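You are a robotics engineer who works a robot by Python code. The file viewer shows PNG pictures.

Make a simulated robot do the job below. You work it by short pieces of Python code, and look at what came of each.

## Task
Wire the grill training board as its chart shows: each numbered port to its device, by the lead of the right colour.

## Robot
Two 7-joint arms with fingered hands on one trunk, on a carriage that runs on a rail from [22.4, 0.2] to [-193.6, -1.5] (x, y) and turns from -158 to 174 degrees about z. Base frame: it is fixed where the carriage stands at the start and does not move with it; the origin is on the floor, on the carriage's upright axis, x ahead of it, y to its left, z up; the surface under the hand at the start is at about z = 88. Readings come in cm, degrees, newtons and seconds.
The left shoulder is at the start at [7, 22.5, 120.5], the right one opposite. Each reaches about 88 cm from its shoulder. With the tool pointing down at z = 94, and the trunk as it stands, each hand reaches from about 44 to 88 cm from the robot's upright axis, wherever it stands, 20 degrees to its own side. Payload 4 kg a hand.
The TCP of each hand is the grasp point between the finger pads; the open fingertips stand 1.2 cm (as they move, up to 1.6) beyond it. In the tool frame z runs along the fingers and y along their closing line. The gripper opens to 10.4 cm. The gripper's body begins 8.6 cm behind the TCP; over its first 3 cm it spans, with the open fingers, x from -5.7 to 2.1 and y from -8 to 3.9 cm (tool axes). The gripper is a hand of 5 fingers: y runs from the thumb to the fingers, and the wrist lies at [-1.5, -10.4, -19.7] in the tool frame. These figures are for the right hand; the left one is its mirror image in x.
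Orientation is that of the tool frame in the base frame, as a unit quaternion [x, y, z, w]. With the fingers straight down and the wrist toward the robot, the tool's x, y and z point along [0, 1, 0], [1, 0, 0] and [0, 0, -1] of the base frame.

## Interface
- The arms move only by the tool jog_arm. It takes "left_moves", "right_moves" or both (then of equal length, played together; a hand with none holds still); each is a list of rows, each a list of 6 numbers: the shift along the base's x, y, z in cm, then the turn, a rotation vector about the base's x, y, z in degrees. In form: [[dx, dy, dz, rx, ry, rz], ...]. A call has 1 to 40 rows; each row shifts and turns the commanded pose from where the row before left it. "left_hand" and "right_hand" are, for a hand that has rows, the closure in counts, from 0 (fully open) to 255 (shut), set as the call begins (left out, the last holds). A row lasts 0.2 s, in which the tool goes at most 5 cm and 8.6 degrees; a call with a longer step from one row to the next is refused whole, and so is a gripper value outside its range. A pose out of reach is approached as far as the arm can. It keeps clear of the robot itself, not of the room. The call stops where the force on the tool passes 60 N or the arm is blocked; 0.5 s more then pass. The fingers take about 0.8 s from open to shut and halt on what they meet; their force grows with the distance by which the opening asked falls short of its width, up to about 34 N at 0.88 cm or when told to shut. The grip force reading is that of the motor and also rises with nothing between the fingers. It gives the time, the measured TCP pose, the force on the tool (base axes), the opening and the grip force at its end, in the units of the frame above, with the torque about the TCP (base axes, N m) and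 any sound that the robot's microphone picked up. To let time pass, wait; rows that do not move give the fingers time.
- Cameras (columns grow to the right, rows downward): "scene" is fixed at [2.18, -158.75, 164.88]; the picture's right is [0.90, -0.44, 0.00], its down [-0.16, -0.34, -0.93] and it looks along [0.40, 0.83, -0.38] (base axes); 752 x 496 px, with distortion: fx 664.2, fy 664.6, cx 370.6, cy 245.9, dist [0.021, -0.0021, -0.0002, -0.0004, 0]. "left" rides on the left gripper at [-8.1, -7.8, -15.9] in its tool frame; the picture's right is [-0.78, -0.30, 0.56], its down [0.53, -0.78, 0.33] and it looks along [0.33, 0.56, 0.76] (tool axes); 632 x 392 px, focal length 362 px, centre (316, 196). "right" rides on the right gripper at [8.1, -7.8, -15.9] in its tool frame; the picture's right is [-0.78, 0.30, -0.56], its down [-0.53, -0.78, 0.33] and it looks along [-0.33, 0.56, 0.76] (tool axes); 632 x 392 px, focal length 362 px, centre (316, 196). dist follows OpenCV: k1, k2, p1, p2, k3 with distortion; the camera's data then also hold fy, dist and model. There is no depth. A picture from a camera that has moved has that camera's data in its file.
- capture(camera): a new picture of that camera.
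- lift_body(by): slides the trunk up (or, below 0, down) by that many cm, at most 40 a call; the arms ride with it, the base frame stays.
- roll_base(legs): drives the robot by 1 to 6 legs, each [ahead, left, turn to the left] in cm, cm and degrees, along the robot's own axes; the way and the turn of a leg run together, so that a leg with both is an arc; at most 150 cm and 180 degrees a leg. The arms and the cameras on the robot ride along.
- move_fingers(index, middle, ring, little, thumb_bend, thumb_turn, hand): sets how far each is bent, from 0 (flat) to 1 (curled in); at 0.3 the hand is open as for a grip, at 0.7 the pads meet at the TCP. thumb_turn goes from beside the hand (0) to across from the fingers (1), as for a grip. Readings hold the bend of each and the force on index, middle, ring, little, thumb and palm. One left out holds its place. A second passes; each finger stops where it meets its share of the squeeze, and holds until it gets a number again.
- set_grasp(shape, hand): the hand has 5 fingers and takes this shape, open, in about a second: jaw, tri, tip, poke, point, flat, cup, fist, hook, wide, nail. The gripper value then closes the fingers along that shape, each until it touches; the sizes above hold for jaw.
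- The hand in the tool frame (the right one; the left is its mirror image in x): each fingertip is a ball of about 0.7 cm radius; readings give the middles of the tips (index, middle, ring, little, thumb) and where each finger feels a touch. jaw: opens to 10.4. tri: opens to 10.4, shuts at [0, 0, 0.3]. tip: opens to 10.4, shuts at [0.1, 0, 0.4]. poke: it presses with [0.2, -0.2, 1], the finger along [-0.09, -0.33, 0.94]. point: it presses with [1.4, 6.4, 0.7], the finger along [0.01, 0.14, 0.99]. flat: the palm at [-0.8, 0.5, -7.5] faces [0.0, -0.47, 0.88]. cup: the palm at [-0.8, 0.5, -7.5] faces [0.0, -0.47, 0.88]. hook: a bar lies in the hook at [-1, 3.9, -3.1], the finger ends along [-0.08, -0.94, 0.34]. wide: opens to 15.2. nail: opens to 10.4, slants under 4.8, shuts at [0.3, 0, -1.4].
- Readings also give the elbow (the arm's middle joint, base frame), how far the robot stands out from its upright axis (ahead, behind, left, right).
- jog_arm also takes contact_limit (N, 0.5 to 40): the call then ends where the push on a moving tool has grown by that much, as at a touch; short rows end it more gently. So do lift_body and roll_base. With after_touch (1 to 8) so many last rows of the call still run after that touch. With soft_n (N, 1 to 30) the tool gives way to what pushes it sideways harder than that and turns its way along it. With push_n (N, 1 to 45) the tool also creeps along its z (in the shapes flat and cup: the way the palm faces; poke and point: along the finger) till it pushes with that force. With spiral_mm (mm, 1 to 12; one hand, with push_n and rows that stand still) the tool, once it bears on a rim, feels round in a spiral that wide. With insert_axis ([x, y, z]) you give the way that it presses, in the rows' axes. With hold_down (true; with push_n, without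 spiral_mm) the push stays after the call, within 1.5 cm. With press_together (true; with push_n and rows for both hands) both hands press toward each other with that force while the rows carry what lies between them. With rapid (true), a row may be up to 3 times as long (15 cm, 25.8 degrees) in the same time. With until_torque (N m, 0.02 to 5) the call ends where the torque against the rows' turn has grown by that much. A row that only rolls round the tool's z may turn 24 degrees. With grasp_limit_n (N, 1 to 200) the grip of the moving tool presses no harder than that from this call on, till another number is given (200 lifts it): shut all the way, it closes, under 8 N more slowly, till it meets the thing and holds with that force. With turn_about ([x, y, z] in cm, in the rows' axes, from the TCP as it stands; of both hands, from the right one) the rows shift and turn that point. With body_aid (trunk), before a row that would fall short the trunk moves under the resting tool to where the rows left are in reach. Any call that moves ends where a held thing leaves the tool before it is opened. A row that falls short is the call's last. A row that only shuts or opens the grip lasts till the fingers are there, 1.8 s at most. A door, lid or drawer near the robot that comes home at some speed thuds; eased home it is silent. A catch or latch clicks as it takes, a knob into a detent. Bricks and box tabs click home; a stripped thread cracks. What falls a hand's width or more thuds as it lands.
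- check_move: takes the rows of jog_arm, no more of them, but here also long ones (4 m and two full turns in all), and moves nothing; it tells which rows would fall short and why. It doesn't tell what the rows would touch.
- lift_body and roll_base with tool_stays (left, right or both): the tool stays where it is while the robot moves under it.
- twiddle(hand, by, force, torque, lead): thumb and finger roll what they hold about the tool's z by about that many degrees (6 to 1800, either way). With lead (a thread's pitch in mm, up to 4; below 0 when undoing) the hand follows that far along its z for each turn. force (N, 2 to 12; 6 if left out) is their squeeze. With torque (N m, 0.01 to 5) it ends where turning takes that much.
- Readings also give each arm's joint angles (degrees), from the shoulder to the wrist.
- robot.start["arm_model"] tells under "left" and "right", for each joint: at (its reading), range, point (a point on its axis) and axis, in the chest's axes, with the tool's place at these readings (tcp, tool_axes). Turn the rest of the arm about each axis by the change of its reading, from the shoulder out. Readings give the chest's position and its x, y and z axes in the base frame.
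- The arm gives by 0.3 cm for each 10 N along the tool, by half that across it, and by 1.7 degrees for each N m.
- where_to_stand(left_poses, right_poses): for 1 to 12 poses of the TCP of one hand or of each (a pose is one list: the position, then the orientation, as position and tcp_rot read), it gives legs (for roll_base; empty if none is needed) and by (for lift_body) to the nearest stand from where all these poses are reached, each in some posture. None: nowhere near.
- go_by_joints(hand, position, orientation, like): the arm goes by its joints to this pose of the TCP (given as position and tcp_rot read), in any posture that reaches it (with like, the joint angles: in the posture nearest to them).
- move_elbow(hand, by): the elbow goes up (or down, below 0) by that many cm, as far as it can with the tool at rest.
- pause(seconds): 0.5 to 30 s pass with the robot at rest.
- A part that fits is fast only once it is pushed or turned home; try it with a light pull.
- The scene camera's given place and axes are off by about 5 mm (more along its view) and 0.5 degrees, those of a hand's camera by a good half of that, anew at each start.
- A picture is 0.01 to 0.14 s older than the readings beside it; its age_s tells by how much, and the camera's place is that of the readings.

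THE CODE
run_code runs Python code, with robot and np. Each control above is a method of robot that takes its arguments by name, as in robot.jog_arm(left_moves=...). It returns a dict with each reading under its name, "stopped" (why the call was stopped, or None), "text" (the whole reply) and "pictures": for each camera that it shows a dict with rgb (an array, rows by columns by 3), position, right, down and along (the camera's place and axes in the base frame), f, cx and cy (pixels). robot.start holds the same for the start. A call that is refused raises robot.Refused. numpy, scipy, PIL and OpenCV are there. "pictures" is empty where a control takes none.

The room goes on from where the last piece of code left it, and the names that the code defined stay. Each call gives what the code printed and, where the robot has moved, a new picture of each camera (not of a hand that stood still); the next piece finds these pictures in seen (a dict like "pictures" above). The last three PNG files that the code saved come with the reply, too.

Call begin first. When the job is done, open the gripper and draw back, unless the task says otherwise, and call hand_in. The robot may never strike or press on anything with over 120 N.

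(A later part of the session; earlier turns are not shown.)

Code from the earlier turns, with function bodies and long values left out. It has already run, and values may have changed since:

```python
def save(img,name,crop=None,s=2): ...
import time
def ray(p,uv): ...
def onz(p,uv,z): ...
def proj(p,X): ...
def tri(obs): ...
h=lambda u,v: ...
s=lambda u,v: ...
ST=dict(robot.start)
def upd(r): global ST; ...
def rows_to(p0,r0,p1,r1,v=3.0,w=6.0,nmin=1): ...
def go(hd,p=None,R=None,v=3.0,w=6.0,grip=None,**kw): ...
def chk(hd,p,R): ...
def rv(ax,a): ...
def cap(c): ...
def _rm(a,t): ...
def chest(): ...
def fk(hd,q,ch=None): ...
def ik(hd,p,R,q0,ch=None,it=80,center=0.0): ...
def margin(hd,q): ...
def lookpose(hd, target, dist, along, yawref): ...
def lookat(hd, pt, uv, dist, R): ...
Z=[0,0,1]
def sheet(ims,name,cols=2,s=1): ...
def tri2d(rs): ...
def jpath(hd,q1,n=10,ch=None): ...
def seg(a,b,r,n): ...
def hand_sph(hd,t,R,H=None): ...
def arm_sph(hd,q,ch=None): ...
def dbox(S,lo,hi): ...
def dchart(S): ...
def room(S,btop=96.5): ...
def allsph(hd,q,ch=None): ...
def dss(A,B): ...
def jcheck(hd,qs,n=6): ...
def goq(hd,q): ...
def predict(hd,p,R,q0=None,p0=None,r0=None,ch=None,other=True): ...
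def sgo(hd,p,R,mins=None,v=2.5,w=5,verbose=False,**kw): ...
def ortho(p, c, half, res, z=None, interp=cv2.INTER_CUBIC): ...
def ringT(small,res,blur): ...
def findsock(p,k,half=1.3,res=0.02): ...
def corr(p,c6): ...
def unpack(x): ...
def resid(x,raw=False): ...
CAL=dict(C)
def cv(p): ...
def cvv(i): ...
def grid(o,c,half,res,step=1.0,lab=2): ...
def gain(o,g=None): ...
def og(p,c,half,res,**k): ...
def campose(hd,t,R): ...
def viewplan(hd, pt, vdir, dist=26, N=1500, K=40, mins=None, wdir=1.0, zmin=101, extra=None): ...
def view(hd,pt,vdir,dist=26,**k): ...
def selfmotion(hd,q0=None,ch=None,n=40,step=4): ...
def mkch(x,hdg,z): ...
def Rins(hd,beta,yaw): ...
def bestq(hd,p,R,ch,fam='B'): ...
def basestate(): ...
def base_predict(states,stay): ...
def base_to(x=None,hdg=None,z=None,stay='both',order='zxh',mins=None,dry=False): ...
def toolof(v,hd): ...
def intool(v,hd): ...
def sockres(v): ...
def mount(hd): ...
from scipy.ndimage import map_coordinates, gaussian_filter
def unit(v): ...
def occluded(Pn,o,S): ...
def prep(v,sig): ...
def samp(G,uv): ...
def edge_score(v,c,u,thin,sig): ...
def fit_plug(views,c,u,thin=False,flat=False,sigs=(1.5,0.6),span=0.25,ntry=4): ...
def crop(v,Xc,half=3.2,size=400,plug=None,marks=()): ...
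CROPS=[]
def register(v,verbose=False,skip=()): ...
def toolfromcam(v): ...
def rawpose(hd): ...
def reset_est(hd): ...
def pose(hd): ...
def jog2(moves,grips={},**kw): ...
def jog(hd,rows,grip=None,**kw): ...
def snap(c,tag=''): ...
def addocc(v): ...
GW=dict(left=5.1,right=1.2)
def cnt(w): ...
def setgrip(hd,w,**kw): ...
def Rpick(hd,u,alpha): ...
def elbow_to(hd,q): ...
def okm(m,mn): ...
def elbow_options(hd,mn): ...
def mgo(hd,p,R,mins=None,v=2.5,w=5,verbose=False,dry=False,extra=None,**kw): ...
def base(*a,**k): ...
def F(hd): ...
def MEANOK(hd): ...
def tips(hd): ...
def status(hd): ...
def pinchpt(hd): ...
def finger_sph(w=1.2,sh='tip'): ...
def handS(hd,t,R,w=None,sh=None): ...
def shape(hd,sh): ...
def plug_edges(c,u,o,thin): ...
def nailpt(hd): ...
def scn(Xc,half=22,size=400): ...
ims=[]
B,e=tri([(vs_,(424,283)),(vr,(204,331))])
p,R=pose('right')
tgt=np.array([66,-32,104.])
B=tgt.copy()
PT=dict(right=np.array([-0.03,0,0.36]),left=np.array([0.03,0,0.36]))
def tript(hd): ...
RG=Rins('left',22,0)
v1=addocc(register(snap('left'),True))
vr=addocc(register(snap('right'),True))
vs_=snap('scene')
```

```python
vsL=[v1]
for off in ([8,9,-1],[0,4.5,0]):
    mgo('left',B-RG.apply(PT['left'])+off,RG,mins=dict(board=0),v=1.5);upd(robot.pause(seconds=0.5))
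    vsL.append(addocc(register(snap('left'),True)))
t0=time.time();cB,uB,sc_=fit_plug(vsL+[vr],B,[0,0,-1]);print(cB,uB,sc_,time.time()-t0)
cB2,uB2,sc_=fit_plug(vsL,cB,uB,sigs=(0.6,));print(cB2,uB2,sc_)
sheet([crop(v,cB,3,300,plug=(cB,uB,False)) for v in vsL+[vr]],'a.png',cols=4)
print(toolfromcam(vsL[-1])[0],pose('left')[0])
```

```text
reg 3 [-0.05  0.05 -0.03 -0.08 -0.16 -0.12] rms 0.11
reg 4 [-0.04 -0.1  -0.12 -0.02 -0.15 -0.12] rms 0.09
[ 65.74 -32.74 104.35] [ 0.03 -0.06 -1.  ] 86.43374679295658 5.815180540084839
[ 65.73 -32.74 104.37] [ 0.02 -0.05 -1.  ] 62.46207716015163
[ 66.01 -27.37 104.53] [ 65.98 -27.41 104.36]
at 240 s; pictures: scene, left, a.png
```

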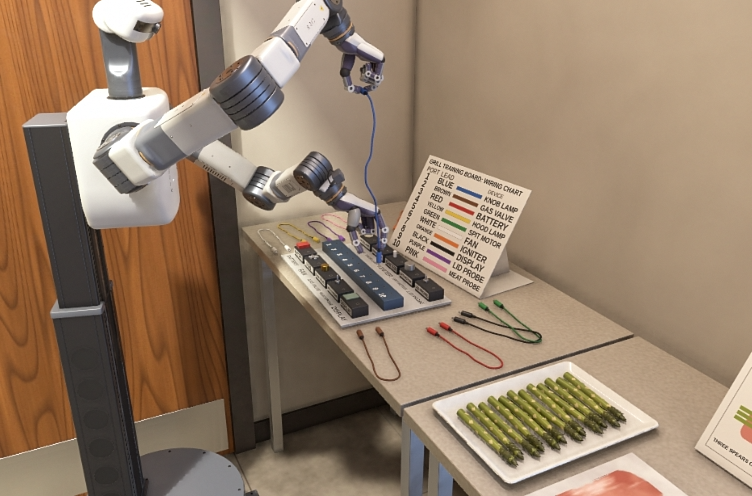

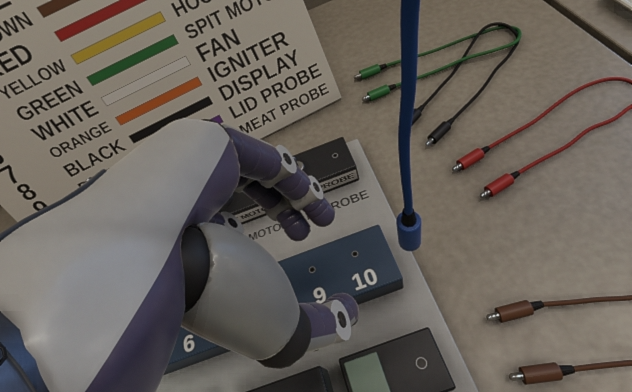

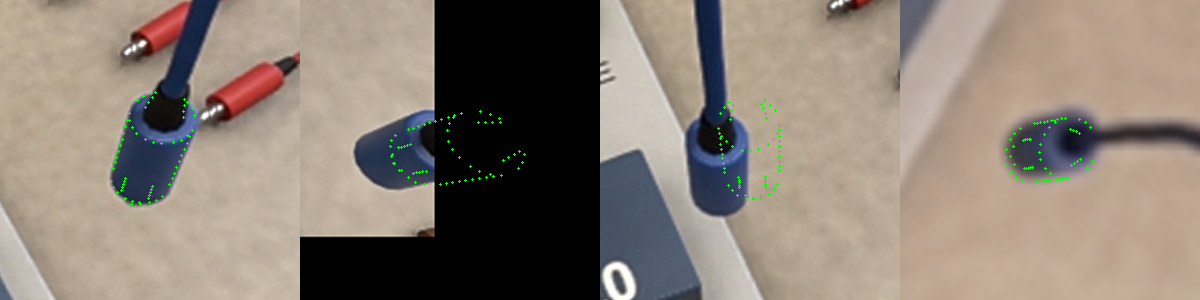

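```python
def cpx(i,uv,n=None,size=None):
    v,Mx=CROPS[i];return v,tuple((np.array(uv,float)-Mx[:,2])/Mx[0,0])
ob=[cpx(-4,(169,113)),cpx(-3,(141,135)),cpx(-2,(117,140)),cpx(-1,(170,138))]
print(tri(ob),tri(ob[:3]),tri(ob[1:3]),tri([ob[0],ob[3]]))
ims=[]
for k in range(4):
    v=snap('left');ims.append(crop(v,cB,3,300));upd(robot.pause(seconds=0.5+k))
vr2=register(snap('right'));ims2=[crop(v,cB,3,300) for v in (vr,vr2,vs_,snap('scene'))]
sheet(ims+ims2,'a.png',cols=4)
```

```text
(array([ 65.87, -32.46, 105.42]), [0.44, 0.27, 0.43, 0.21]) (array([ 65.82, -32.34, 105.52]), [0.5, 0.27, 0.34]) (array([ 65.96, -32.22, 105.14]), [0.15, 0.15]) (array([ 65.79, -32.7 , 105.68]), [0.13, 0.13])
at 248 s; pictures: scene, a.png
```

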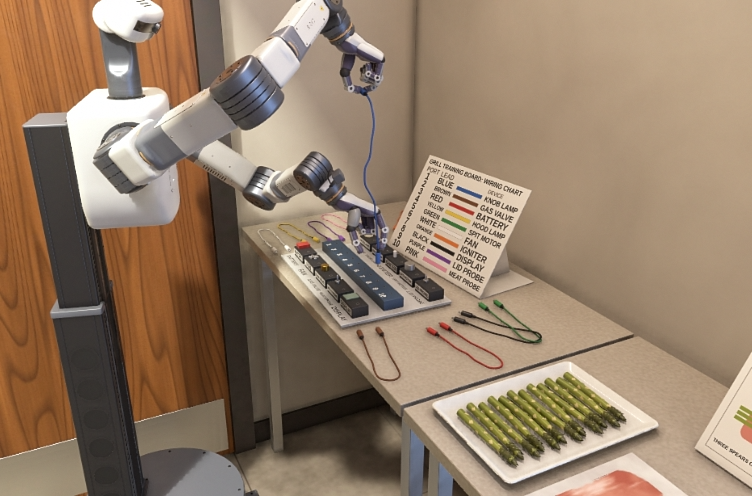

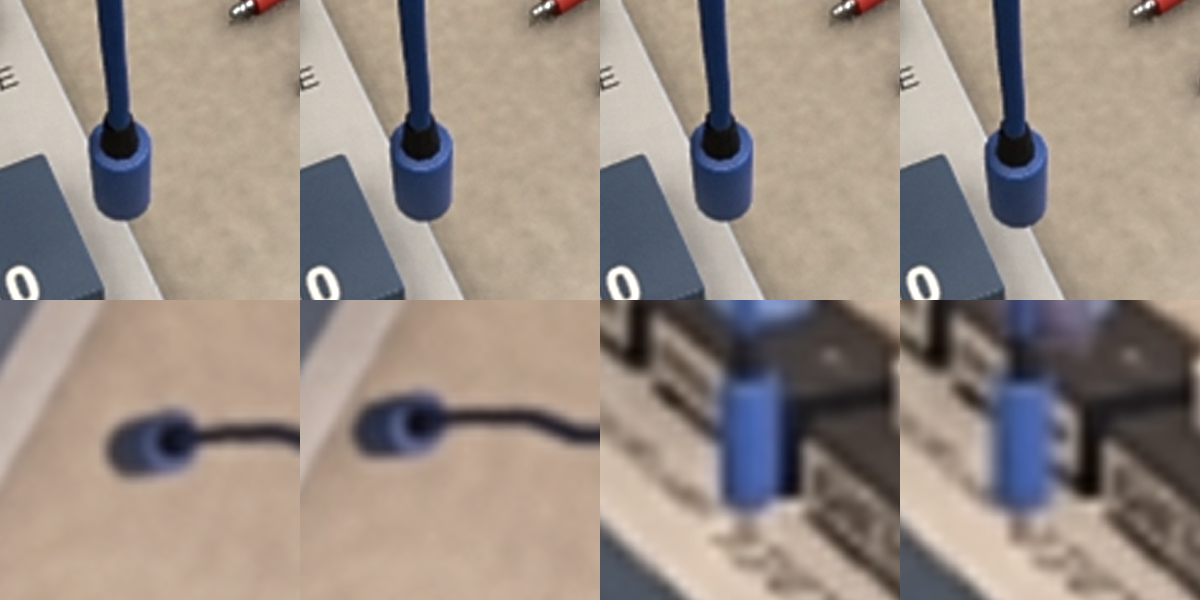

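```python
ims=[];ims2=[]
for k in range(5):
    upd(robot.pause(seconds=8));ims.append(crop(snap('left'),cB,3,250));ims2.append(crop(snap('right'),cB,3,250))
sheet(ims+ims2,'a.png',cols=5);status('right')
```

```text
right p [ 64.98 -25.86 139.85] F [ 0.06 -0.11 -0.33] w 0.63 gf 5.0 ff [5.8, 0.0, 0.0, 0.1, 5.5, 0.0] tips [0.3, 0.9, -1.3] [0.18, -1.27, -1.52] touch [[0.16, 0.36, -1.05], -, -, -, [0.34, -0.85, -1.22]] []
at 288 s; pictures: scene, a.png
```

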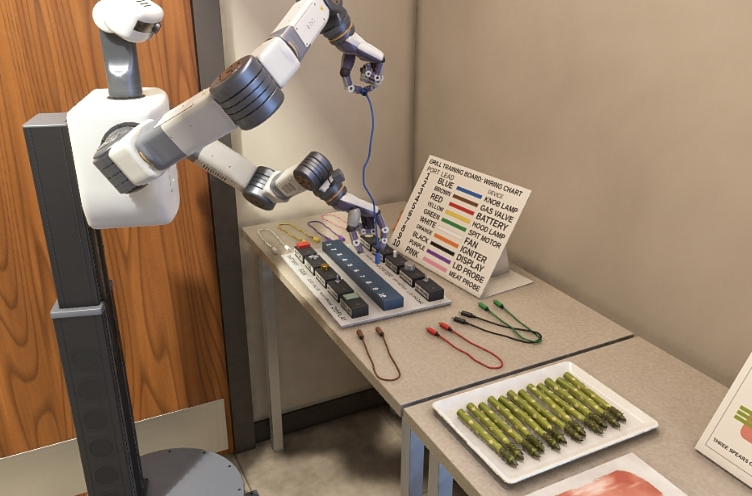

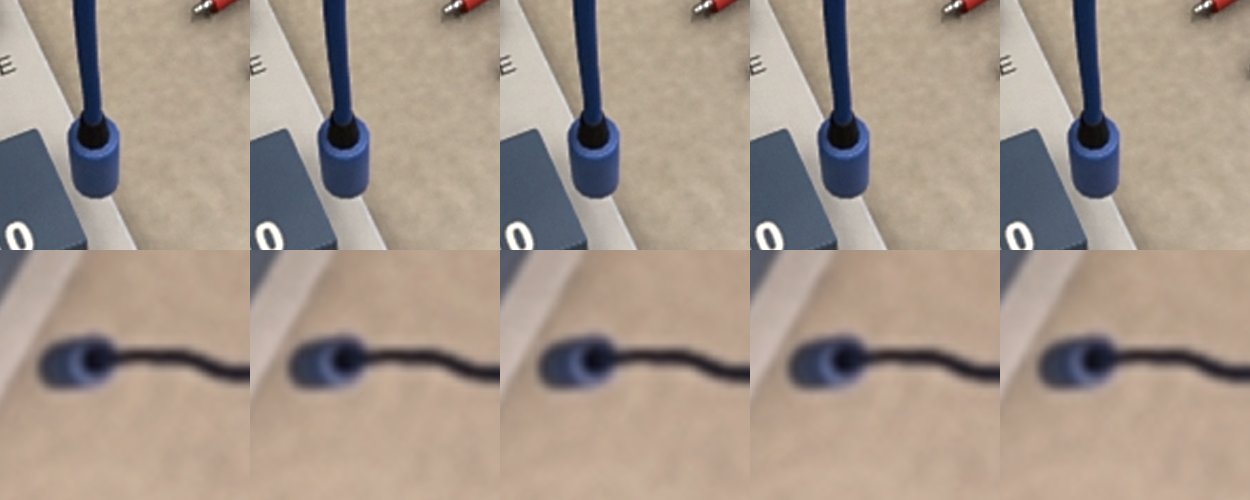

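```python
vsL=[addocc(register(snap('left'),True))];vs_=snap('scene');vr=addocc(register(snap('right'),True))
for off in ([0,11,-2],[-6,7,1],[0,4.5,0]):
    mgo('left',B-RG.apply(PT['left'])+off,RG,mins=dict(board=0),v=1.5);upd(robot.pause(seconds=0.5))
    vsL.append(addocc(register(snap('left'),True)))
cB,uB,sc_=fit_plug(vsL,[65.8,-31.7,104],[0,0,-1],span=0.4);print(cB,uB,sc_)
sheet([crop(v,cB,3,300,plug=(cB,uB,False)) for v in vsL+[vr,vs_]],'a.png',cols=3)
print(toolfromcam(vsL[-1])[0],pose('left')[0]);status('right')
```

```text
reg 4 [-0.04 -0.1  -0.1  -0.02 -0.19 -0.14] rms 0.13
reg 9 [ 0.07  0.    0.01  0.05  0.02 -0.01] rms 0.07
reg 7 [-0.05 -0.11 -0.05 -0.04 -0.19 -0.03] rms 0.12
reg 3 [ 0.01 -0.02 -0.09  0.03  0.04  0.07] rms 0.09
reg 4 [-0.01 -0.02 -0.03  0.   -0.06 -0.12] rms 0.07
[ 65.72 -31.83 103.51] [-0.01  0.01 -1.  ] 147.2481964512382
[ 65.99 -27.39 104.39] [ 65.98 -27.41 104.36]
right p [ 64.98 -25.86 139.85] F [-0.01 -0.1  -0.33] w 0.63 gf 4.8 ff [5.6, 0.0, 0.0, 0.0, 5.4, 0.1] tips [0.3, 0.9, -1.3] [0.18, -1.27, -1.52] touch [[0.15, 0.4, -1.18], -, -, -, [0.3, -0.85, -1.23]] []
at 294 s; pictures: scene, a.png
```

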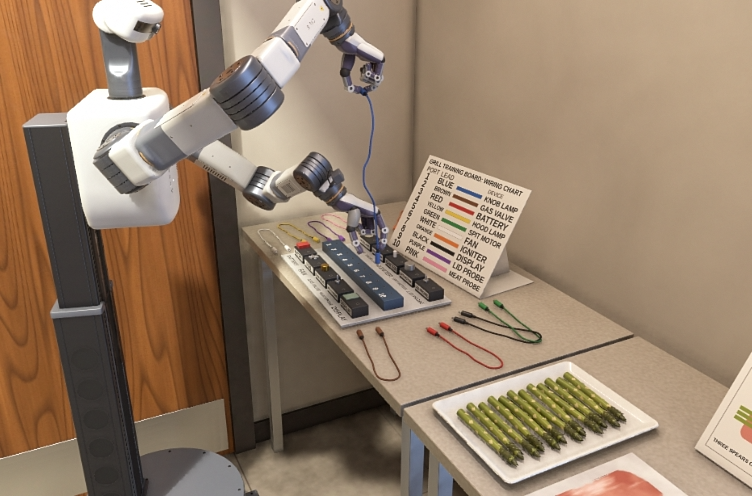

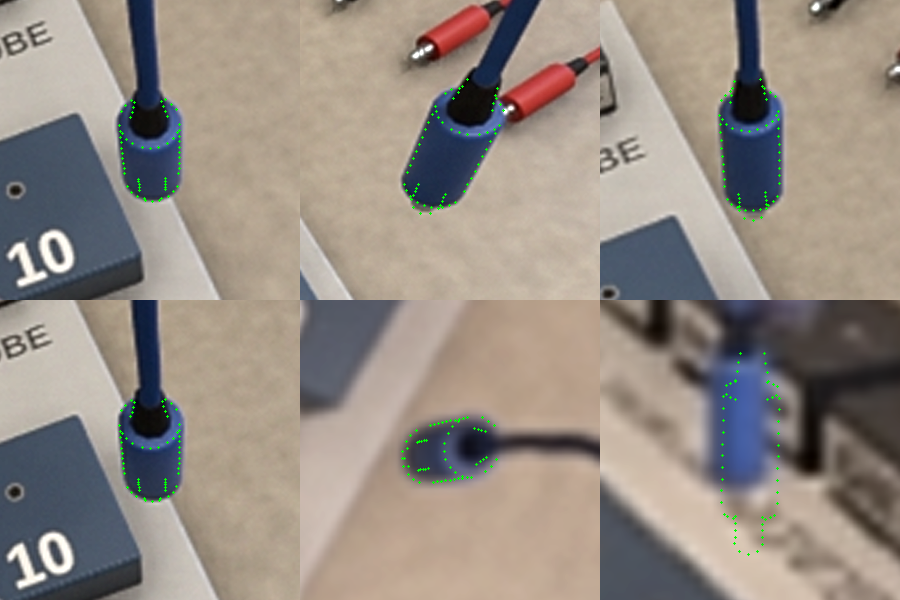

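```python
HANG0=(vs_,cB.copy(),uB.copy())
g=cB-uB*0.15
go('left',g-RG.apply(PT['left'])+[0,2,0],RG,v=1);go('left',g-RG.apply(PT['left']),RG,v=0.7);upd(robot.pause(seconds=0.5))
v=addocc(snap('left'));ims=[crop(v,cB,3,400,plug=(cB,uB,False))];status('left')
jog('left',[[0]*6]*2,255,grasp_limit_n=5);GW['left']=0.8;jog('left',[[0]*6]*3);status('left');print(ST['left_fingertips'])
v=addocc(snap('left'));ims.append(crop(v,cB,3,400,plug=(cB,uB,False)));ims.append(crop(snap('right'),cB,3,400))
sheet(ims,'a.png',cols=3)
```

```text
left p [ 65.73 -31.75 104.02] F [ 0.14 -0.19 -0.37] w 3.81 gf 0.1 ff [0.0, 0.0, 0.0, 0.0, 0.1, 0.0] tips [-0.79, 2.5, 0.43] [-0.03, -2.81, 0.33] touch None []
left p [ 65.73 -31.75 104.02] F [ 0.14 -0.22  0.2 ] w 0.28 gf 4.8 ff [2.1, 2.1, 0.0, 0.0, 4.4, 0.1] tips [-0.86, 0.7, 0.46] [0.05, -1.44, 0.27] touch [[-0.57, 0.38, 0.29], [0.59, 0.26, 0.85], -, -, [-0.15, -0.76, 0.41]] []
[[-0.86, 0.7, 0.46], [0.89, 0.58, 0.36], [2.47, -0.52, -6.24], [3.73, -0.68, -6.78], [0.05, -1.44, 0.27]]
at 300 s; pictures: scene, left, a.png
```

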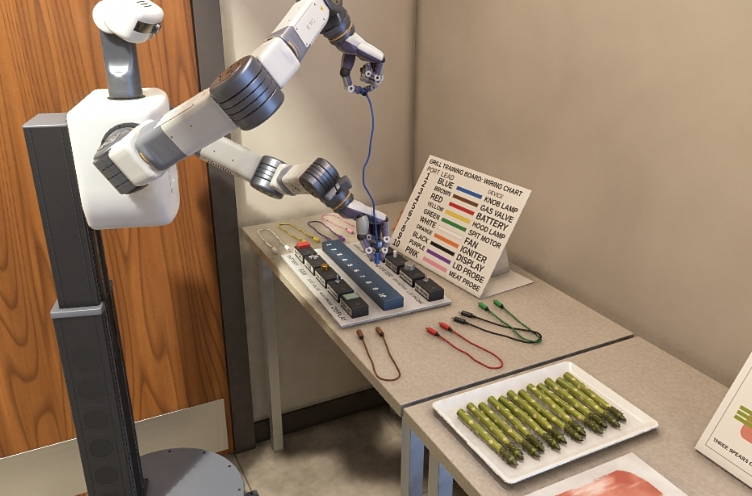

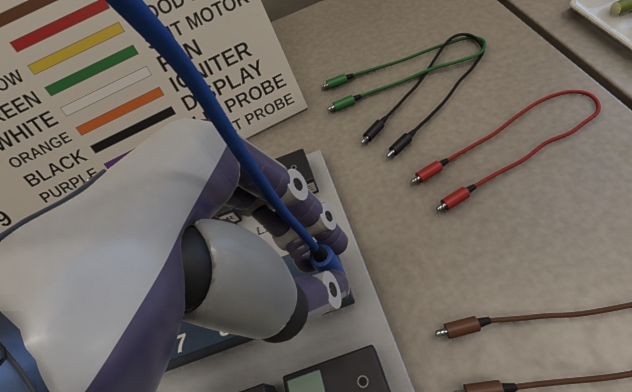

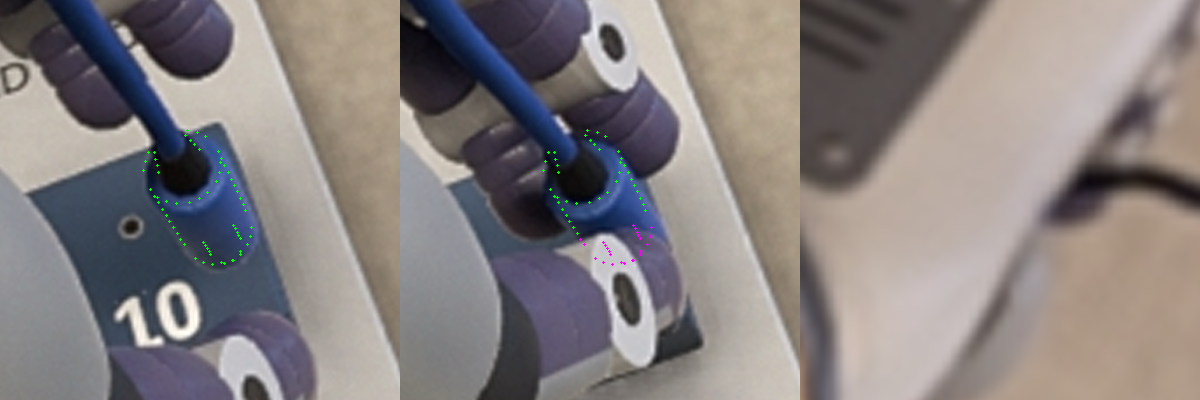

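```python
p,R=pose('right');go('right',p+[0,-3,-4],R,v=1)
ims=[]
for n in (5,9,14,14,20,20):
    jog('left',[[0]*6]*10,255,grasp_limit_n=n);status('left');print('   mid',ST['left_fingertips'][1]);ims.append(crop(snap('left'),cB,2.5,300))
    if ST['stopped']:break
sheet(ims,'a.png',cols=3)
```

```text
left p [ 65.73 -31.75 104.02] F [-0.01  0.27  0.12] w 0.41 gf 4.9 ff [4.1, 3.6, 0.1, 0.0, 5.2, 0.0] tips [-0.79, 0.58, 0.37] [0.13, -1.29, 0.31] touch [[-0.56, 0.27, 0.33], [0.48, 0.31, 0.62], -, -, [0.01, -0.79, 0.27]] []
   mid [0.71, 0.68, 0.33]
left p [ 65.73 -31.75 104.02] F [ 0.05 -0.07  0.26] w 0.46 gf 8.3 ff [4.6, 4.1, 0.0, 0.0, 8.2, 0.0] tips [-0.92, 0.58, 0.38] [-0.01, -1.29, 0.25] touch [[-0.63, 0.32, 0.25], [0.53, 0.26, 0.73], -, -, [0.0, -0.75, 0.3]] []
   mid [0.93, 0.52, 0.48]
left p [ 65.73 -31.75 104.02] F [-0.13 -0.05 -0.06] w 0.31 gf 14.2 ff [10.8, 8.3, 0.0, 0.0, 10.2, 0.0] tips [-1.03, 0.84, 0.45] [0.08, -0.99, 0.21] touch [[-0.72, 0.45, 0.34], [0.51, 0.13, 0.65], -, -, [-0.08, -0.48, 0.31]] []
   mid [0.85, 0.32, 0.14]
left p [ 65.73 -31.75 104.02] F [-0.03  0.01  0.06] w 0.12 gf 13.7 ff [15.9, 13.4, 0.1, 0.0, 10.5, 0.1] tips [-0.83, 0.78, 0.37] [-0.01, -1.01, 0.31] touch [[-0.53, 0.52, 0.37], [0.54, 0.09, 0.72], -, -, [-0.05, -0.55, 0.31]] []
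   mid [0.93, 0.35, 0.24]
left p [ 65.73 -31.75 104.02] F [-0.04  0.06  0.12] w 0.01 gf 13.9 ff [6.2, 0.0, 0.0, 0.0, 0.0, 0.0] tips [-0.96, 0.69, 0.53] [0.23, -0.5, 0.1] touch [[-0.53, 0.75, 0.16], -, -, -, -] []
   mid [1.16, -0.14, -0.06]
left p [ 65.73 -31.75 104.02] F [ 0.01 -0.02  0.13] w 0.0 gf 14.6 ff [1.4, 5.8, 0.0, 0.0, 0.0, 0.0] tips [-1.05, 0.02, 0.3] [-0.11, -0.1, 0.16] touch [[-0.84, 0.82, -0.86], [0.43, 1.05, -0.63], -, -, -] []
   mid [1.06, -0.16, 0.31]
at 315 s; pictures: scene, right, a.png
```

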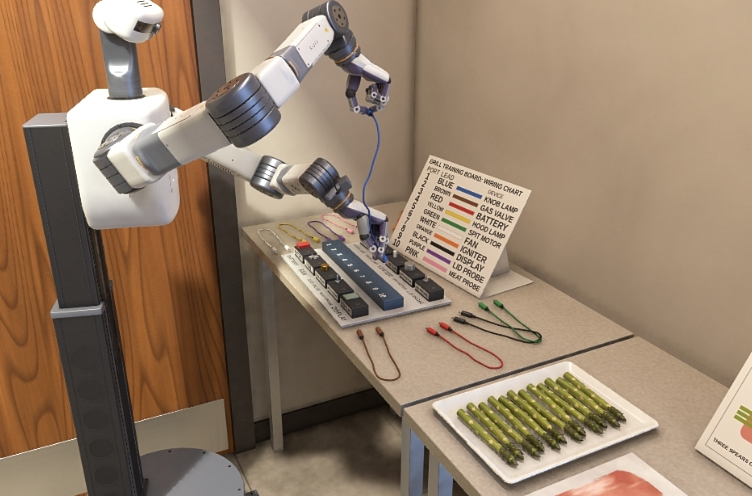

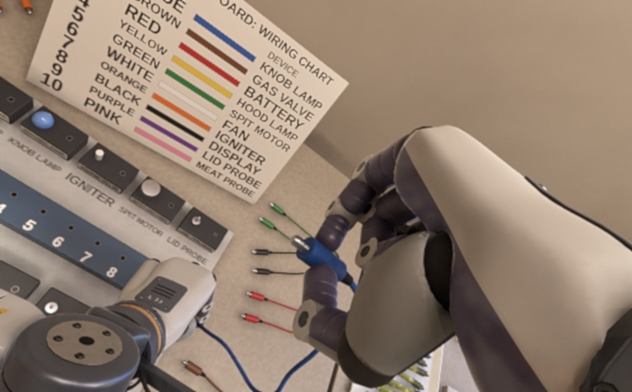

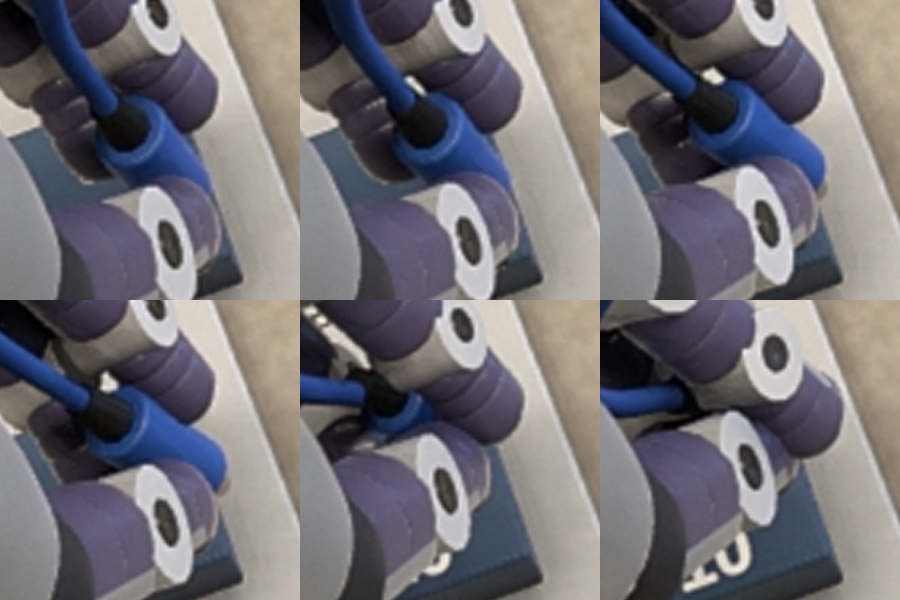

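```python
setgrip('left',3.6,grasp_limit_n=5);jog('left',[[0]*6]*4);status('left');ims=[crop(snap('left'),cB,4,400)]
p,R=pose('right');go('right',p+[0,3,4],R,v=0.7);status('right');status('left');ims.append(crop(snap('left'),cB,4,400))
sheet(ims,'a.png',cols=2)
```

```text
left p [ 65.73 -31.75 104.02] F [-0.03  0.03 -0.15] w 3.57 gf 0.0 ff [4.3, 3.9, 0.0, 0.0, 0.0, 0.0] tips [-0.92, 2.56, 0.44] [-0.06, -2.74, 0.29] touch [[-0.71, 3.32, -0.13], [0.3, 3.78, -0.54], -, -, -] []
right p [ 64.98 -25.88 139.89] F [ 0.2  0.  -0.5] w 0.6 gf 5.3 ff [5.7, 0.0, 0.0, 0.1, 5.5, 0.0] tips [0.22, 0.91, -1.39] [0.18, -1.33, -1.51] touch [[0.18, 0.37, -1.1], -, -, -, [0.36, -0.77, -1.29]] []
left p [ 65.73 -31.75 104.02] F [-0.1  0.4 -1.5] w 3.72 gf 0.1 ff [4.2, 4.5, 0.1, 0.0, 0.0, 0.0] tips [-0.94, 2.58, 0.37] [-0.02, -2.6, 0.35] touch [[-0.68, 3.25, -0.09], [0.34, 3.81, -0.42], -, -, -] []
at 320 s; pictures: scene, right, left, a.png
```

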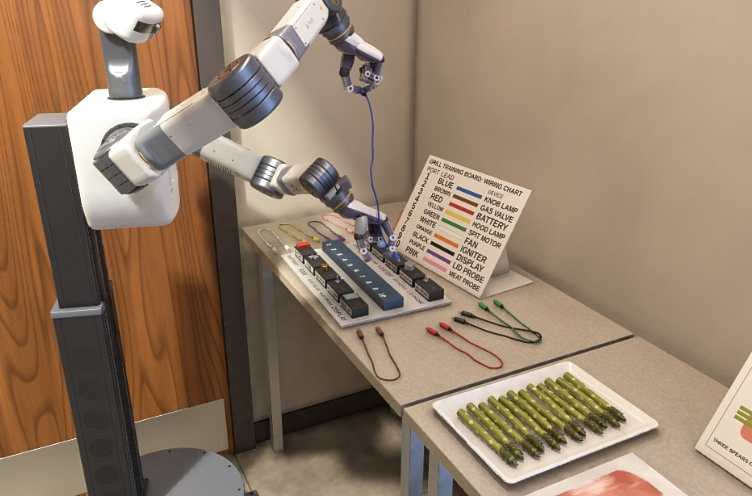

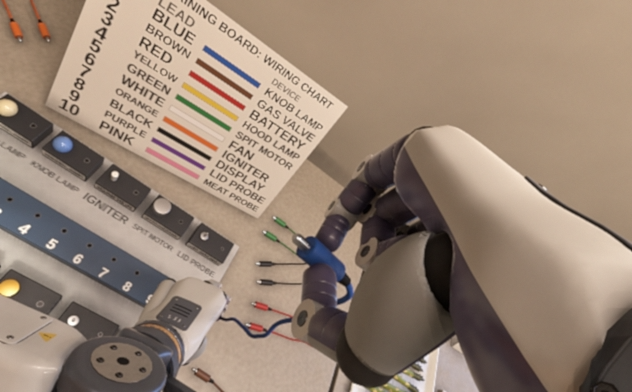

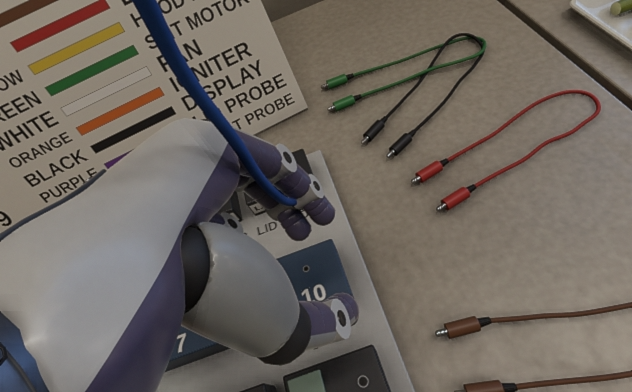

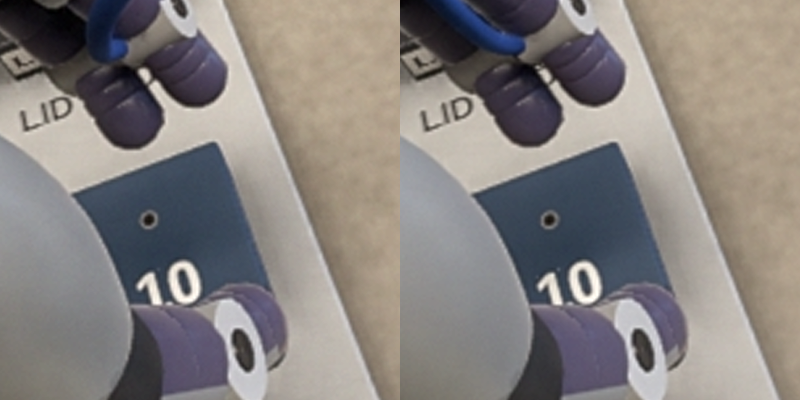

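```python
p,R=pose('right');go('right',p+[0,0,-1.0],R,v=0.7)
ims=[]
for b in (0.4,0.25,0.05):
    upd(robot.move_fingers(index=b,hand='left'));status('left');ims.append(crop(snap('left'),cB+[2,0,1],6,400))
sheet(ims,'a.png',cols=3);status('right')
```

```text
left p [ 65.73 -31.75 104.02] F [ 0.02 -0.01 -0.05] w 4.38 gf 4.5 ff [3.6, 4.6, 0.0, 0.0, 0.0, 0.0] tips [-0.91, 3.2, 0.42] [-0.03, -2.71, 0.36] touch [[-0.7, 3.84, 0.0], [0.44, 4.1, -0.48], -, -, -] []
left p [ 65.73 -31.75 104.02] F [-0.16  0.07  0.07] w 6.07 gf 0.0 ff [0.2, 0.6, 0.1, 0.0, 0.0, 0.0] tips [-1.1, 4.81, 0.53] [-0.03, -2.71, 0.36] touch [-, [0.3, 4.4, -0.65], -, -, -] []
left p [ 65.73 -31.75 104.02] F [ 0.01 -0.01  0.25] w 7.19 gf 0.7 ff [0.3, 0.6, 0.0, 0.0, 0.0, 0.0] tips [-0.79, 6.02, 0.11] [-0.03, -2.71, 0.36] touch [-, [0.21, 4.52, -1.19], -, -, -] []
right p [ 64.98 -25.87 138.94] F [ 0.17  0.35 -0.38] w 0.6 gf 4.9 ff [5.3, 0.0, 0.0, 0.0, 5.2, 0.0] tips [0.26, 0.86, -1.27] [0.18, -1.33, -1.51] touch [[0.23, 0.49, -1.11], -, -, -, [0.37, -0.78, -1.28]] []
at 325 s; pictures: scene, right, left, a.png
```

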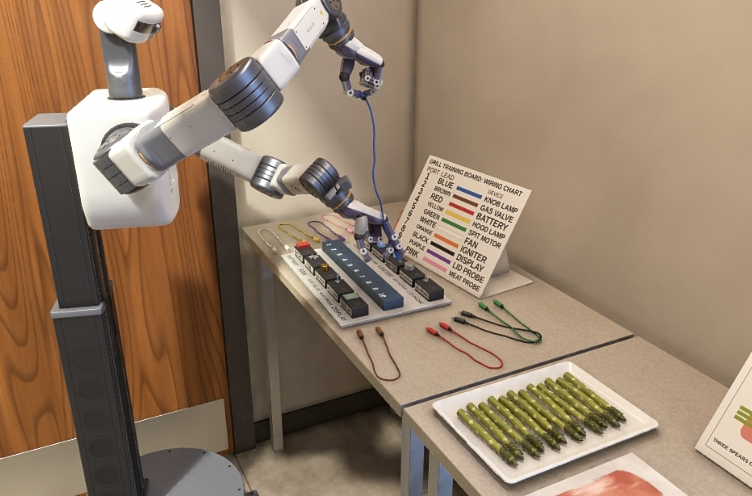

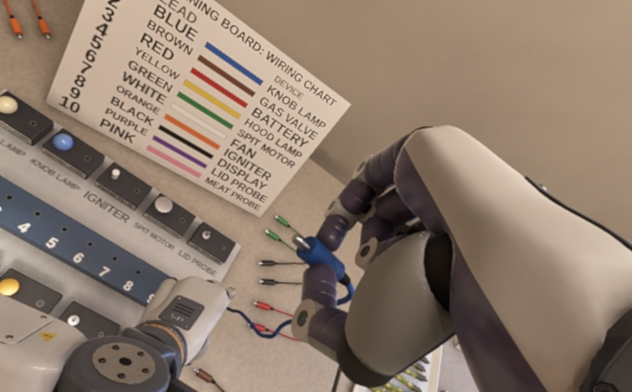

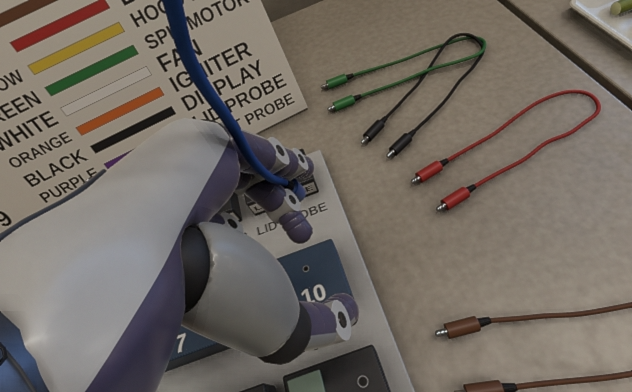

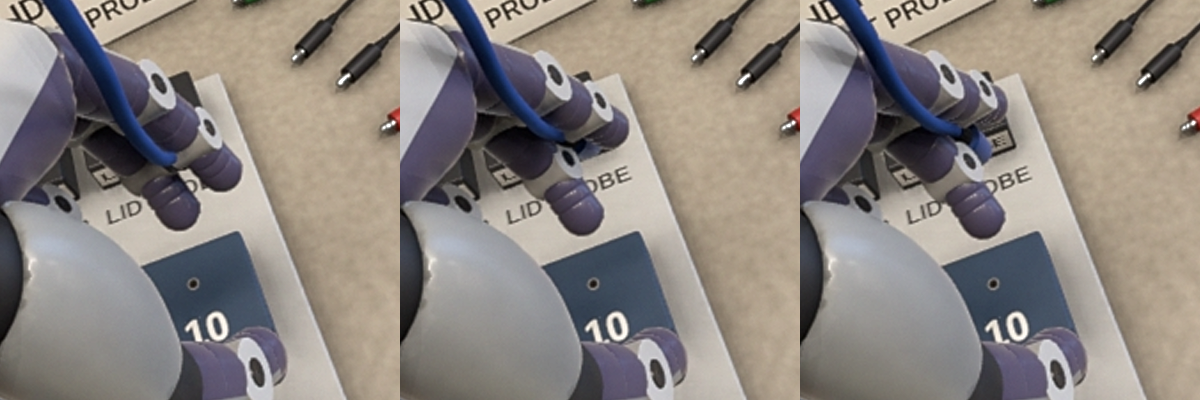

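```python
ims=[]
upd(robot.move_fingers(middle=0.72,hand='left'));status('left');ims.append(crop(snap('left'),cB+[2,0,1],6,400))
p,R=pose('left');go('left',p+[0,2.5,0.5],R,v=0.7);status('left');ims.append(crop(snap('left'),cB+[2,0,1],6,400))
go('left',p+[0,6,0.5],R,v=0.7);status('left');ims.append(crop(snap('left'),cB+[2,0,1],6,400))
sheet(ims,'a.png',cols=3);status('right')
```

```text
left p [ 65.73 -31.75 104.02] F [-0.29  0.   -0.13] w 7.16 gf 0.0 ff [0.0, 0.1, 0.1, 0.0, 0.0, 0.1] tips [-0.79, 6.02, 0.11] [-0.03, -2.71, 0.36] touch None []
left p [ 65.75 -29.28 104.53] F [ 0.6  0.2 -0.7] w 7.15 gf 0.0 ff [0.1, 0.1, 0.0, 0.1, 0.0, 0.0] tips [-0.79, 6.02, 0.11] [-0.01, -2.65, 0.27] touch None []
left p [ 65.74 -25.74 104.53] F [0.5 0.6 0.1] w 7.15 gf 0.0 ff [0.0, 0.1, 0.0, 0.0, 0.0, 0.1] tips [-0.79, 6.02, 0.11] [-0.01, -2.65, 0.27] touch None []
right p [ 64.98 -25.87 138.94] F [ 0.5 -0.5 -0.8] w 0.6 gf 5.0 ff [5.2, 0.0, 0.1, 0.0, 5.2, 0.0] tips [0.32, 0.91, -1.24] [0.18, -1.33, -1.51] touch [[0.36, 0.41, -1.27], -, -, -, [0.26, -0.85, -1.26]] []
at 333 s; pictures: scene, left, a.png
```

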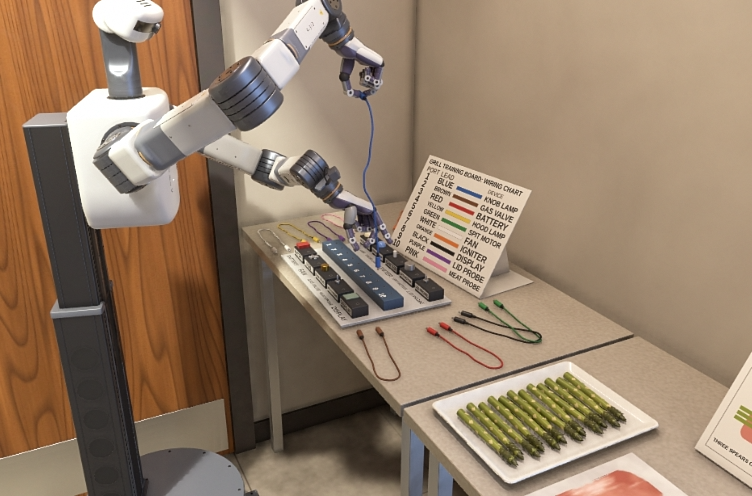

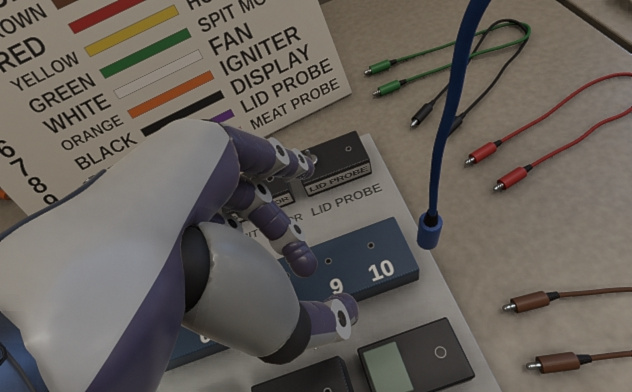

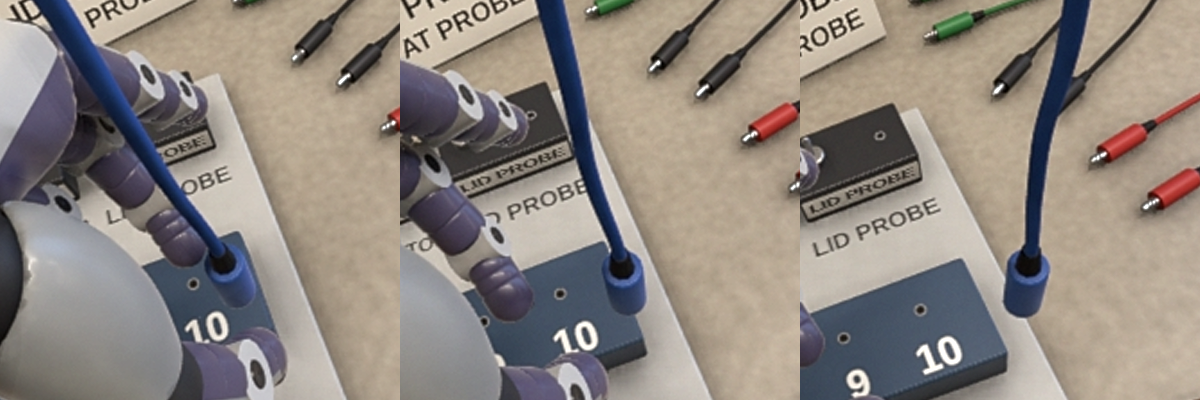

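```python
# scene camera correction from the static hanging plug
vs0,c0,u0=HANG0;best=None
for a in np.arange(-0.4,0.41,0.02):
    for b in np.arange(-0.4,0.41,0.02):
        prep(vs0,0.6);q=corr(vs0,np.array([0,0,0,a,b,0]));s_=edge_score(q,c0,u0,False,0.6)
        d=proj(q,c0)-proj(vs0,c0)
        if np.linalg.norm(d-np.array([-10,-29])/50*664/150)<1.2 and (best is None or s_>best[0]):best=(s_,a,b,d)
print(best);CAL['scene']=np.array([0,0,0,best[1],best[2],0])
COL=dict(blue=(55,85,165),brown=(125,70,45),red=(200,45,45),yellow=(230,200,70),green=(45,125,60),white=(225,222,215),orange=(225,105,35),black=(45,42,45),purple=(120,55,150),pink=(225,130,160))
THIN={'purple','pink'}
def colmap(v,col):
    key='cm'+col
    if key not in v:
        I=gaussian_filter(v['rgb'].astype(float),(0.5,0.5,0))+12;c=np.array(COL[col],float)+12
        L=np.log(I);l=np.log(c);ch=(L-L.mean(-1,keepdims=True))-(l-l.mean());br=L.mean(-1)-l.mean()
        if col=='black': m=np.exp(-(ch**2).sum(-1)/(2*0.2**2))/(1+np.exp((br-0.1)/0.12))
        elif col=='white': m=np.exp(-(ch**2).sum(-1)/(2*0.1**2))/(1+np.exp((-0.55-br)/0.2))
        else:
            sat=np.linalg.norm(l-l.mean());m=np.exp(-(ch**2).sum(-1)/(2*(0.08+0.28*sat)**2))
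        v[key]=m
    return v[key]
def coarse(views,c0,u,col,half=(2.5,2.5,2.5),step=0.25):
    u=unit(u);G3=np.stack(np.meshgrid(*[np.arange(-h_,h_+1e-6,step) for h_ in half],indexing='ij'),-1).reshape(-1,3)+c0
    tot=np.zeros(len(G3))
    for v in views:
        o=v['position'];Pn,Nn,W=plug_edges(np.array(c0,float),u,o,col in THIN);k=W>0.75;Pn,Nn=Pn[k],Nn[k]
        a=proj(v,Pn);b=proj(v,Pn+Nn*0.01)-a;b/=np.linalg.norm(b,axis=1)[:,None]+1e-9
        uv0=proj(v,c0);uv=proj(v,G3);scl=((c0-o)@v['along'])/((G3-o)@v['along']);pxcm=v['f']/((c0-o)@v['along'])
        sig=max(0.6,round(pxcm*0.12,1));G=prep(v,sig);cm=colmap(v,col)
        n=unit(np.cross(u,c0-o));ins=proj(v,np.array([c0+u*s_+n*r for s_ in(-0.5,0,0.5,1.0) for r in(-0.3,0,0.3)]))
        outs=proj(v,np.array([c0+u*s_+n*r for s_ in(-1,0,1) for r in(-0.95,0.95)]+[c0+u*2.3+n*r for r in (-0.45,0.45)]+[c0-u*2.1+n*r for r in (-0.5,0.5)]))
        def at(img,pts,d=0): 
            U=uv[:,None,:]+(pts-uv0)[None]*scl[:,None,None]+d
            return img[np.clip(np.rint(U[...,1]).astype(int),0,img.shape[0]-1),np.clip(np.rint(U[...,0]).astype(int),0,img.shape[1]-1)]
        e=np.linalg.norm(at(G,a,b*sig*1.2)-at(G,a,-b*sig*1.2),axis=-1)
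        s_=(np.sqrt(e+3)-3.5).mean(1)*0.4+at(cm,ins).mean(1)-0.6*at(cm,outs).mean(1)
        ok=(uv[:,0]>3)&(uv[:,0]<v['rgb'].shape[1]-3)&(uv[:,1]>3)&(uv[:,1]<v['rgb'].shape[0]-3)
        tot+=s_*ok*(0.6 if v['cam']=='scene' else 1)
    i=np.argmax(tot);return G3[i],tot[i]/len(views)
def look(c): return addocc(register(snap(c))) if c!='scene' else addocc(cv(snap(c)))
def measure_hang(hd,B,col,RG,offs=([0,11,-1],[-6,7,1],[0,4.5,0]),half=(2.5,2.5,2.5),name='a.png'):
    sg=1 if hd=='left' else -1;vs=[];B=np.array(B,float)
    yawR=rv(Z,np.degrees(np.arctan2(*RG.apply([0,1,0])[[1,0]])))
    for k,off in enumerate(offs):
        off=yawR.apply([off[0],off[1]*sg,off[2]])
        if not mgo(hd,B-RG.apply(PT[hd])+off,RG,mins=dict(board=0),v=2):return None
        upd(robot.pause(seconds=0.5));vs.append(look(hd))
        if k==0:
            vsn=look('scene');B,s_=coarse(vs+[vsn],B,[0,0,-1],col,half)
    vsn=look('scene');B2,s2=coarse(vs,B,[0,0,-1],col,(1.5,1.5,2),0.15)
    c,u,sc_=fit_plug(vs,B2,[0,0,-1],col in THIN,sigs=(1.2,0.6),span=0.2,ntry=3)
    per=[round(edge_score(v,c,u,col in THIN,0.6)) for v in vs]
    print('hang',col,B,round(s_,2),B2,round(s2,2),'->',c,u,per)
    sheet([crop(v,c,3,240,plug=(c,u,col in THIN)) for v in vs+[vsn]],name,cols=4)
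    return c,u,per
shape('left','tri');setgrip('left',3.6,grasp_limit_n=7);upd(robot.pause(seconds=4))
RG=Rins('left',20,0);t0=time.time()
m=measure_hang('left',[66.5,-31,103],'blue',RG);print(time.time()-t0)
```

```text
(np.float64(120.98994577797008), np.float64(-0.23999999999999988), np.float64(0.10000000000000042), array([-1.16, -2.78]))
hang blue [ 65.75 -31.5  102.5 ] 1.98 [ 65.75 -31.65 102.15] 2.86 -> [ 65.65 -31.57 102.36] [ 0.01  0.03 -1.  ] [151, 183, 136]
32.37189435958862
at 345 s; pictures: scene, left, a.png
```

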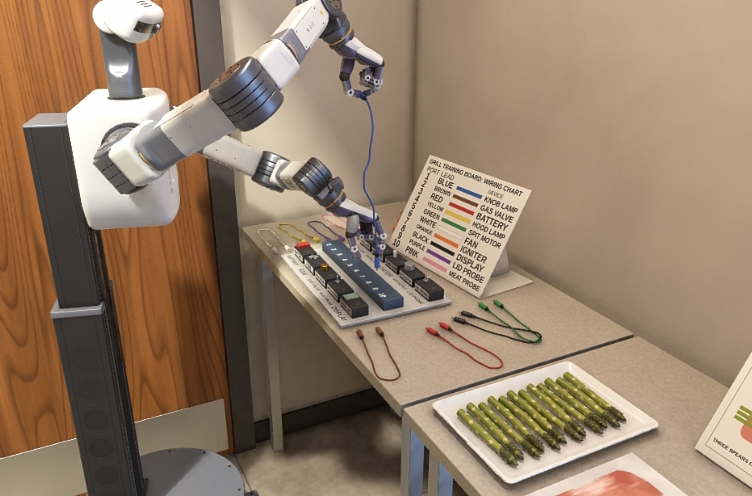

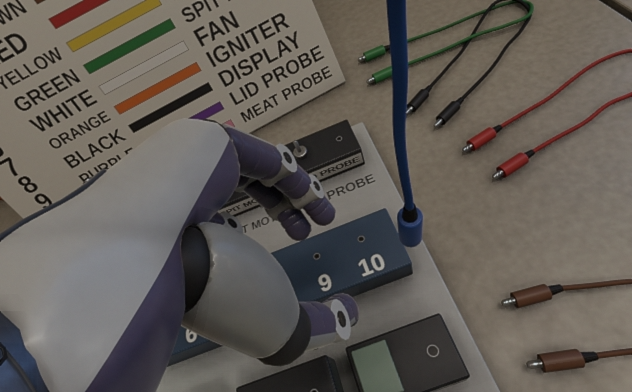

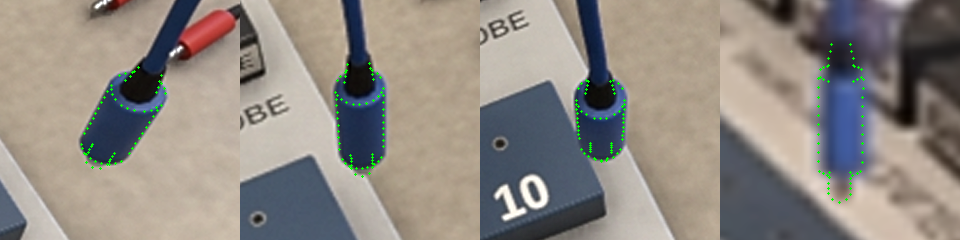

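```python
def grab(hd,c,u,RG,back=0.35,n=7):
    g=c-u*back;p=g-RG.apply(PT[hd]);side=RG.apply([-1 if hd=='right' else 1,0,0]);side[2]=0;side=unit(side)
    go(hd,p+side*2.2,RG,v=1.2);go(hd,p,RG,v=0.7);upd(robot.pause(seconds=0.5))
    jog(hd,[[0]*6]*2,255,grasp_limit_n=n);GW[hd]=0.7;jog(hd,[[0]*6]*4);status(hd)
    ff=ST[hd+'_finger forces'];return ff[0]>1 and ff[1]>1 and ff[4]>2
cB,uB,_=m
print(grab('left',cB,uB,RG))
ims=[crop(snap('left'),tript('left'),2.5,300)]
p,R=pose('right')
print(mgo('right',[64,-42,128],R,v=1.5,verbose=True));ims.append(crop(snap('left'),tript('left'),2.5,300))
print(mgo('right',[62,-47,112],Rins('right',35,10),v=1.5,w=3,verbose=True));status('left');status('right')
ims.append(crop(snap('left'),tript('left'),2.5,300));ims.append(crop(snap('right'),tript('left'),2.5,300))
sheet(ims,'a.png',cols=4)
```

```text
left p [ 65.64 -31.49 103.05] F [-0.03  0.05  0.06] w 0.26 gf 7.1 ff [6.5, 2.0, 0.0, 0.1, 6.2, 0.1] tips [-0.87, 0.82, 0.46] [0.13, -1.0, 0.29] touch [[-0.6, 0.6, 0.35], [0.44, 0.27, 0.73], -, -, [-0.02, -0.44, 0.27]] []
True
right [112.05  58.12 -89.71  96.3   89.82 -73.24  22.91] {'wall': 62.5, 'back': 47.8, 'table': 37.3, 'board': 30.9, 'chart': 43.1, 'other': 7.2, 'err': 0.0}
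True
right [ 84.06  65.96 -86.52  76.87 131.12 -60.14 -15.07] {'wall': 71.9, 'back': 48.8, 'table': 21.3, 'board': 19.8, 'chart': 39.1, 'other': 6.2, 'err': 0.0}
True
left p [ 65.64 -31.49 103.05] F [-0.5 -0.1 -0.5] w 0.09 gf 6.7 ff [8.9, 4.3, 0.0, 0.0, 7.1, 0.0] tips [-0.87, 0.82, 0.46] [0.03, -1.02, 0.31] touch [[-0.58, 0.56, 0.36], [0.37, 0.31, 0.88], -, -, [-0.09, -0.5, 0.34]] []
right p [ 61.89 -46.98 111.91] F [-0.6  0.6  0.3] w 0.62 gf 4.8 ff [5.0, 0.0, 0.0, 0.1, 5.1, 0.0] tips [0.32, 0.91, -1.24] [0.2, -1.34, -1.47] touch [[0.25, 0.4, -1.04], -, -, -, [0.33, -0.88, -1.3]] []
at 357 s; pictures: scene, right, left, a.png
```

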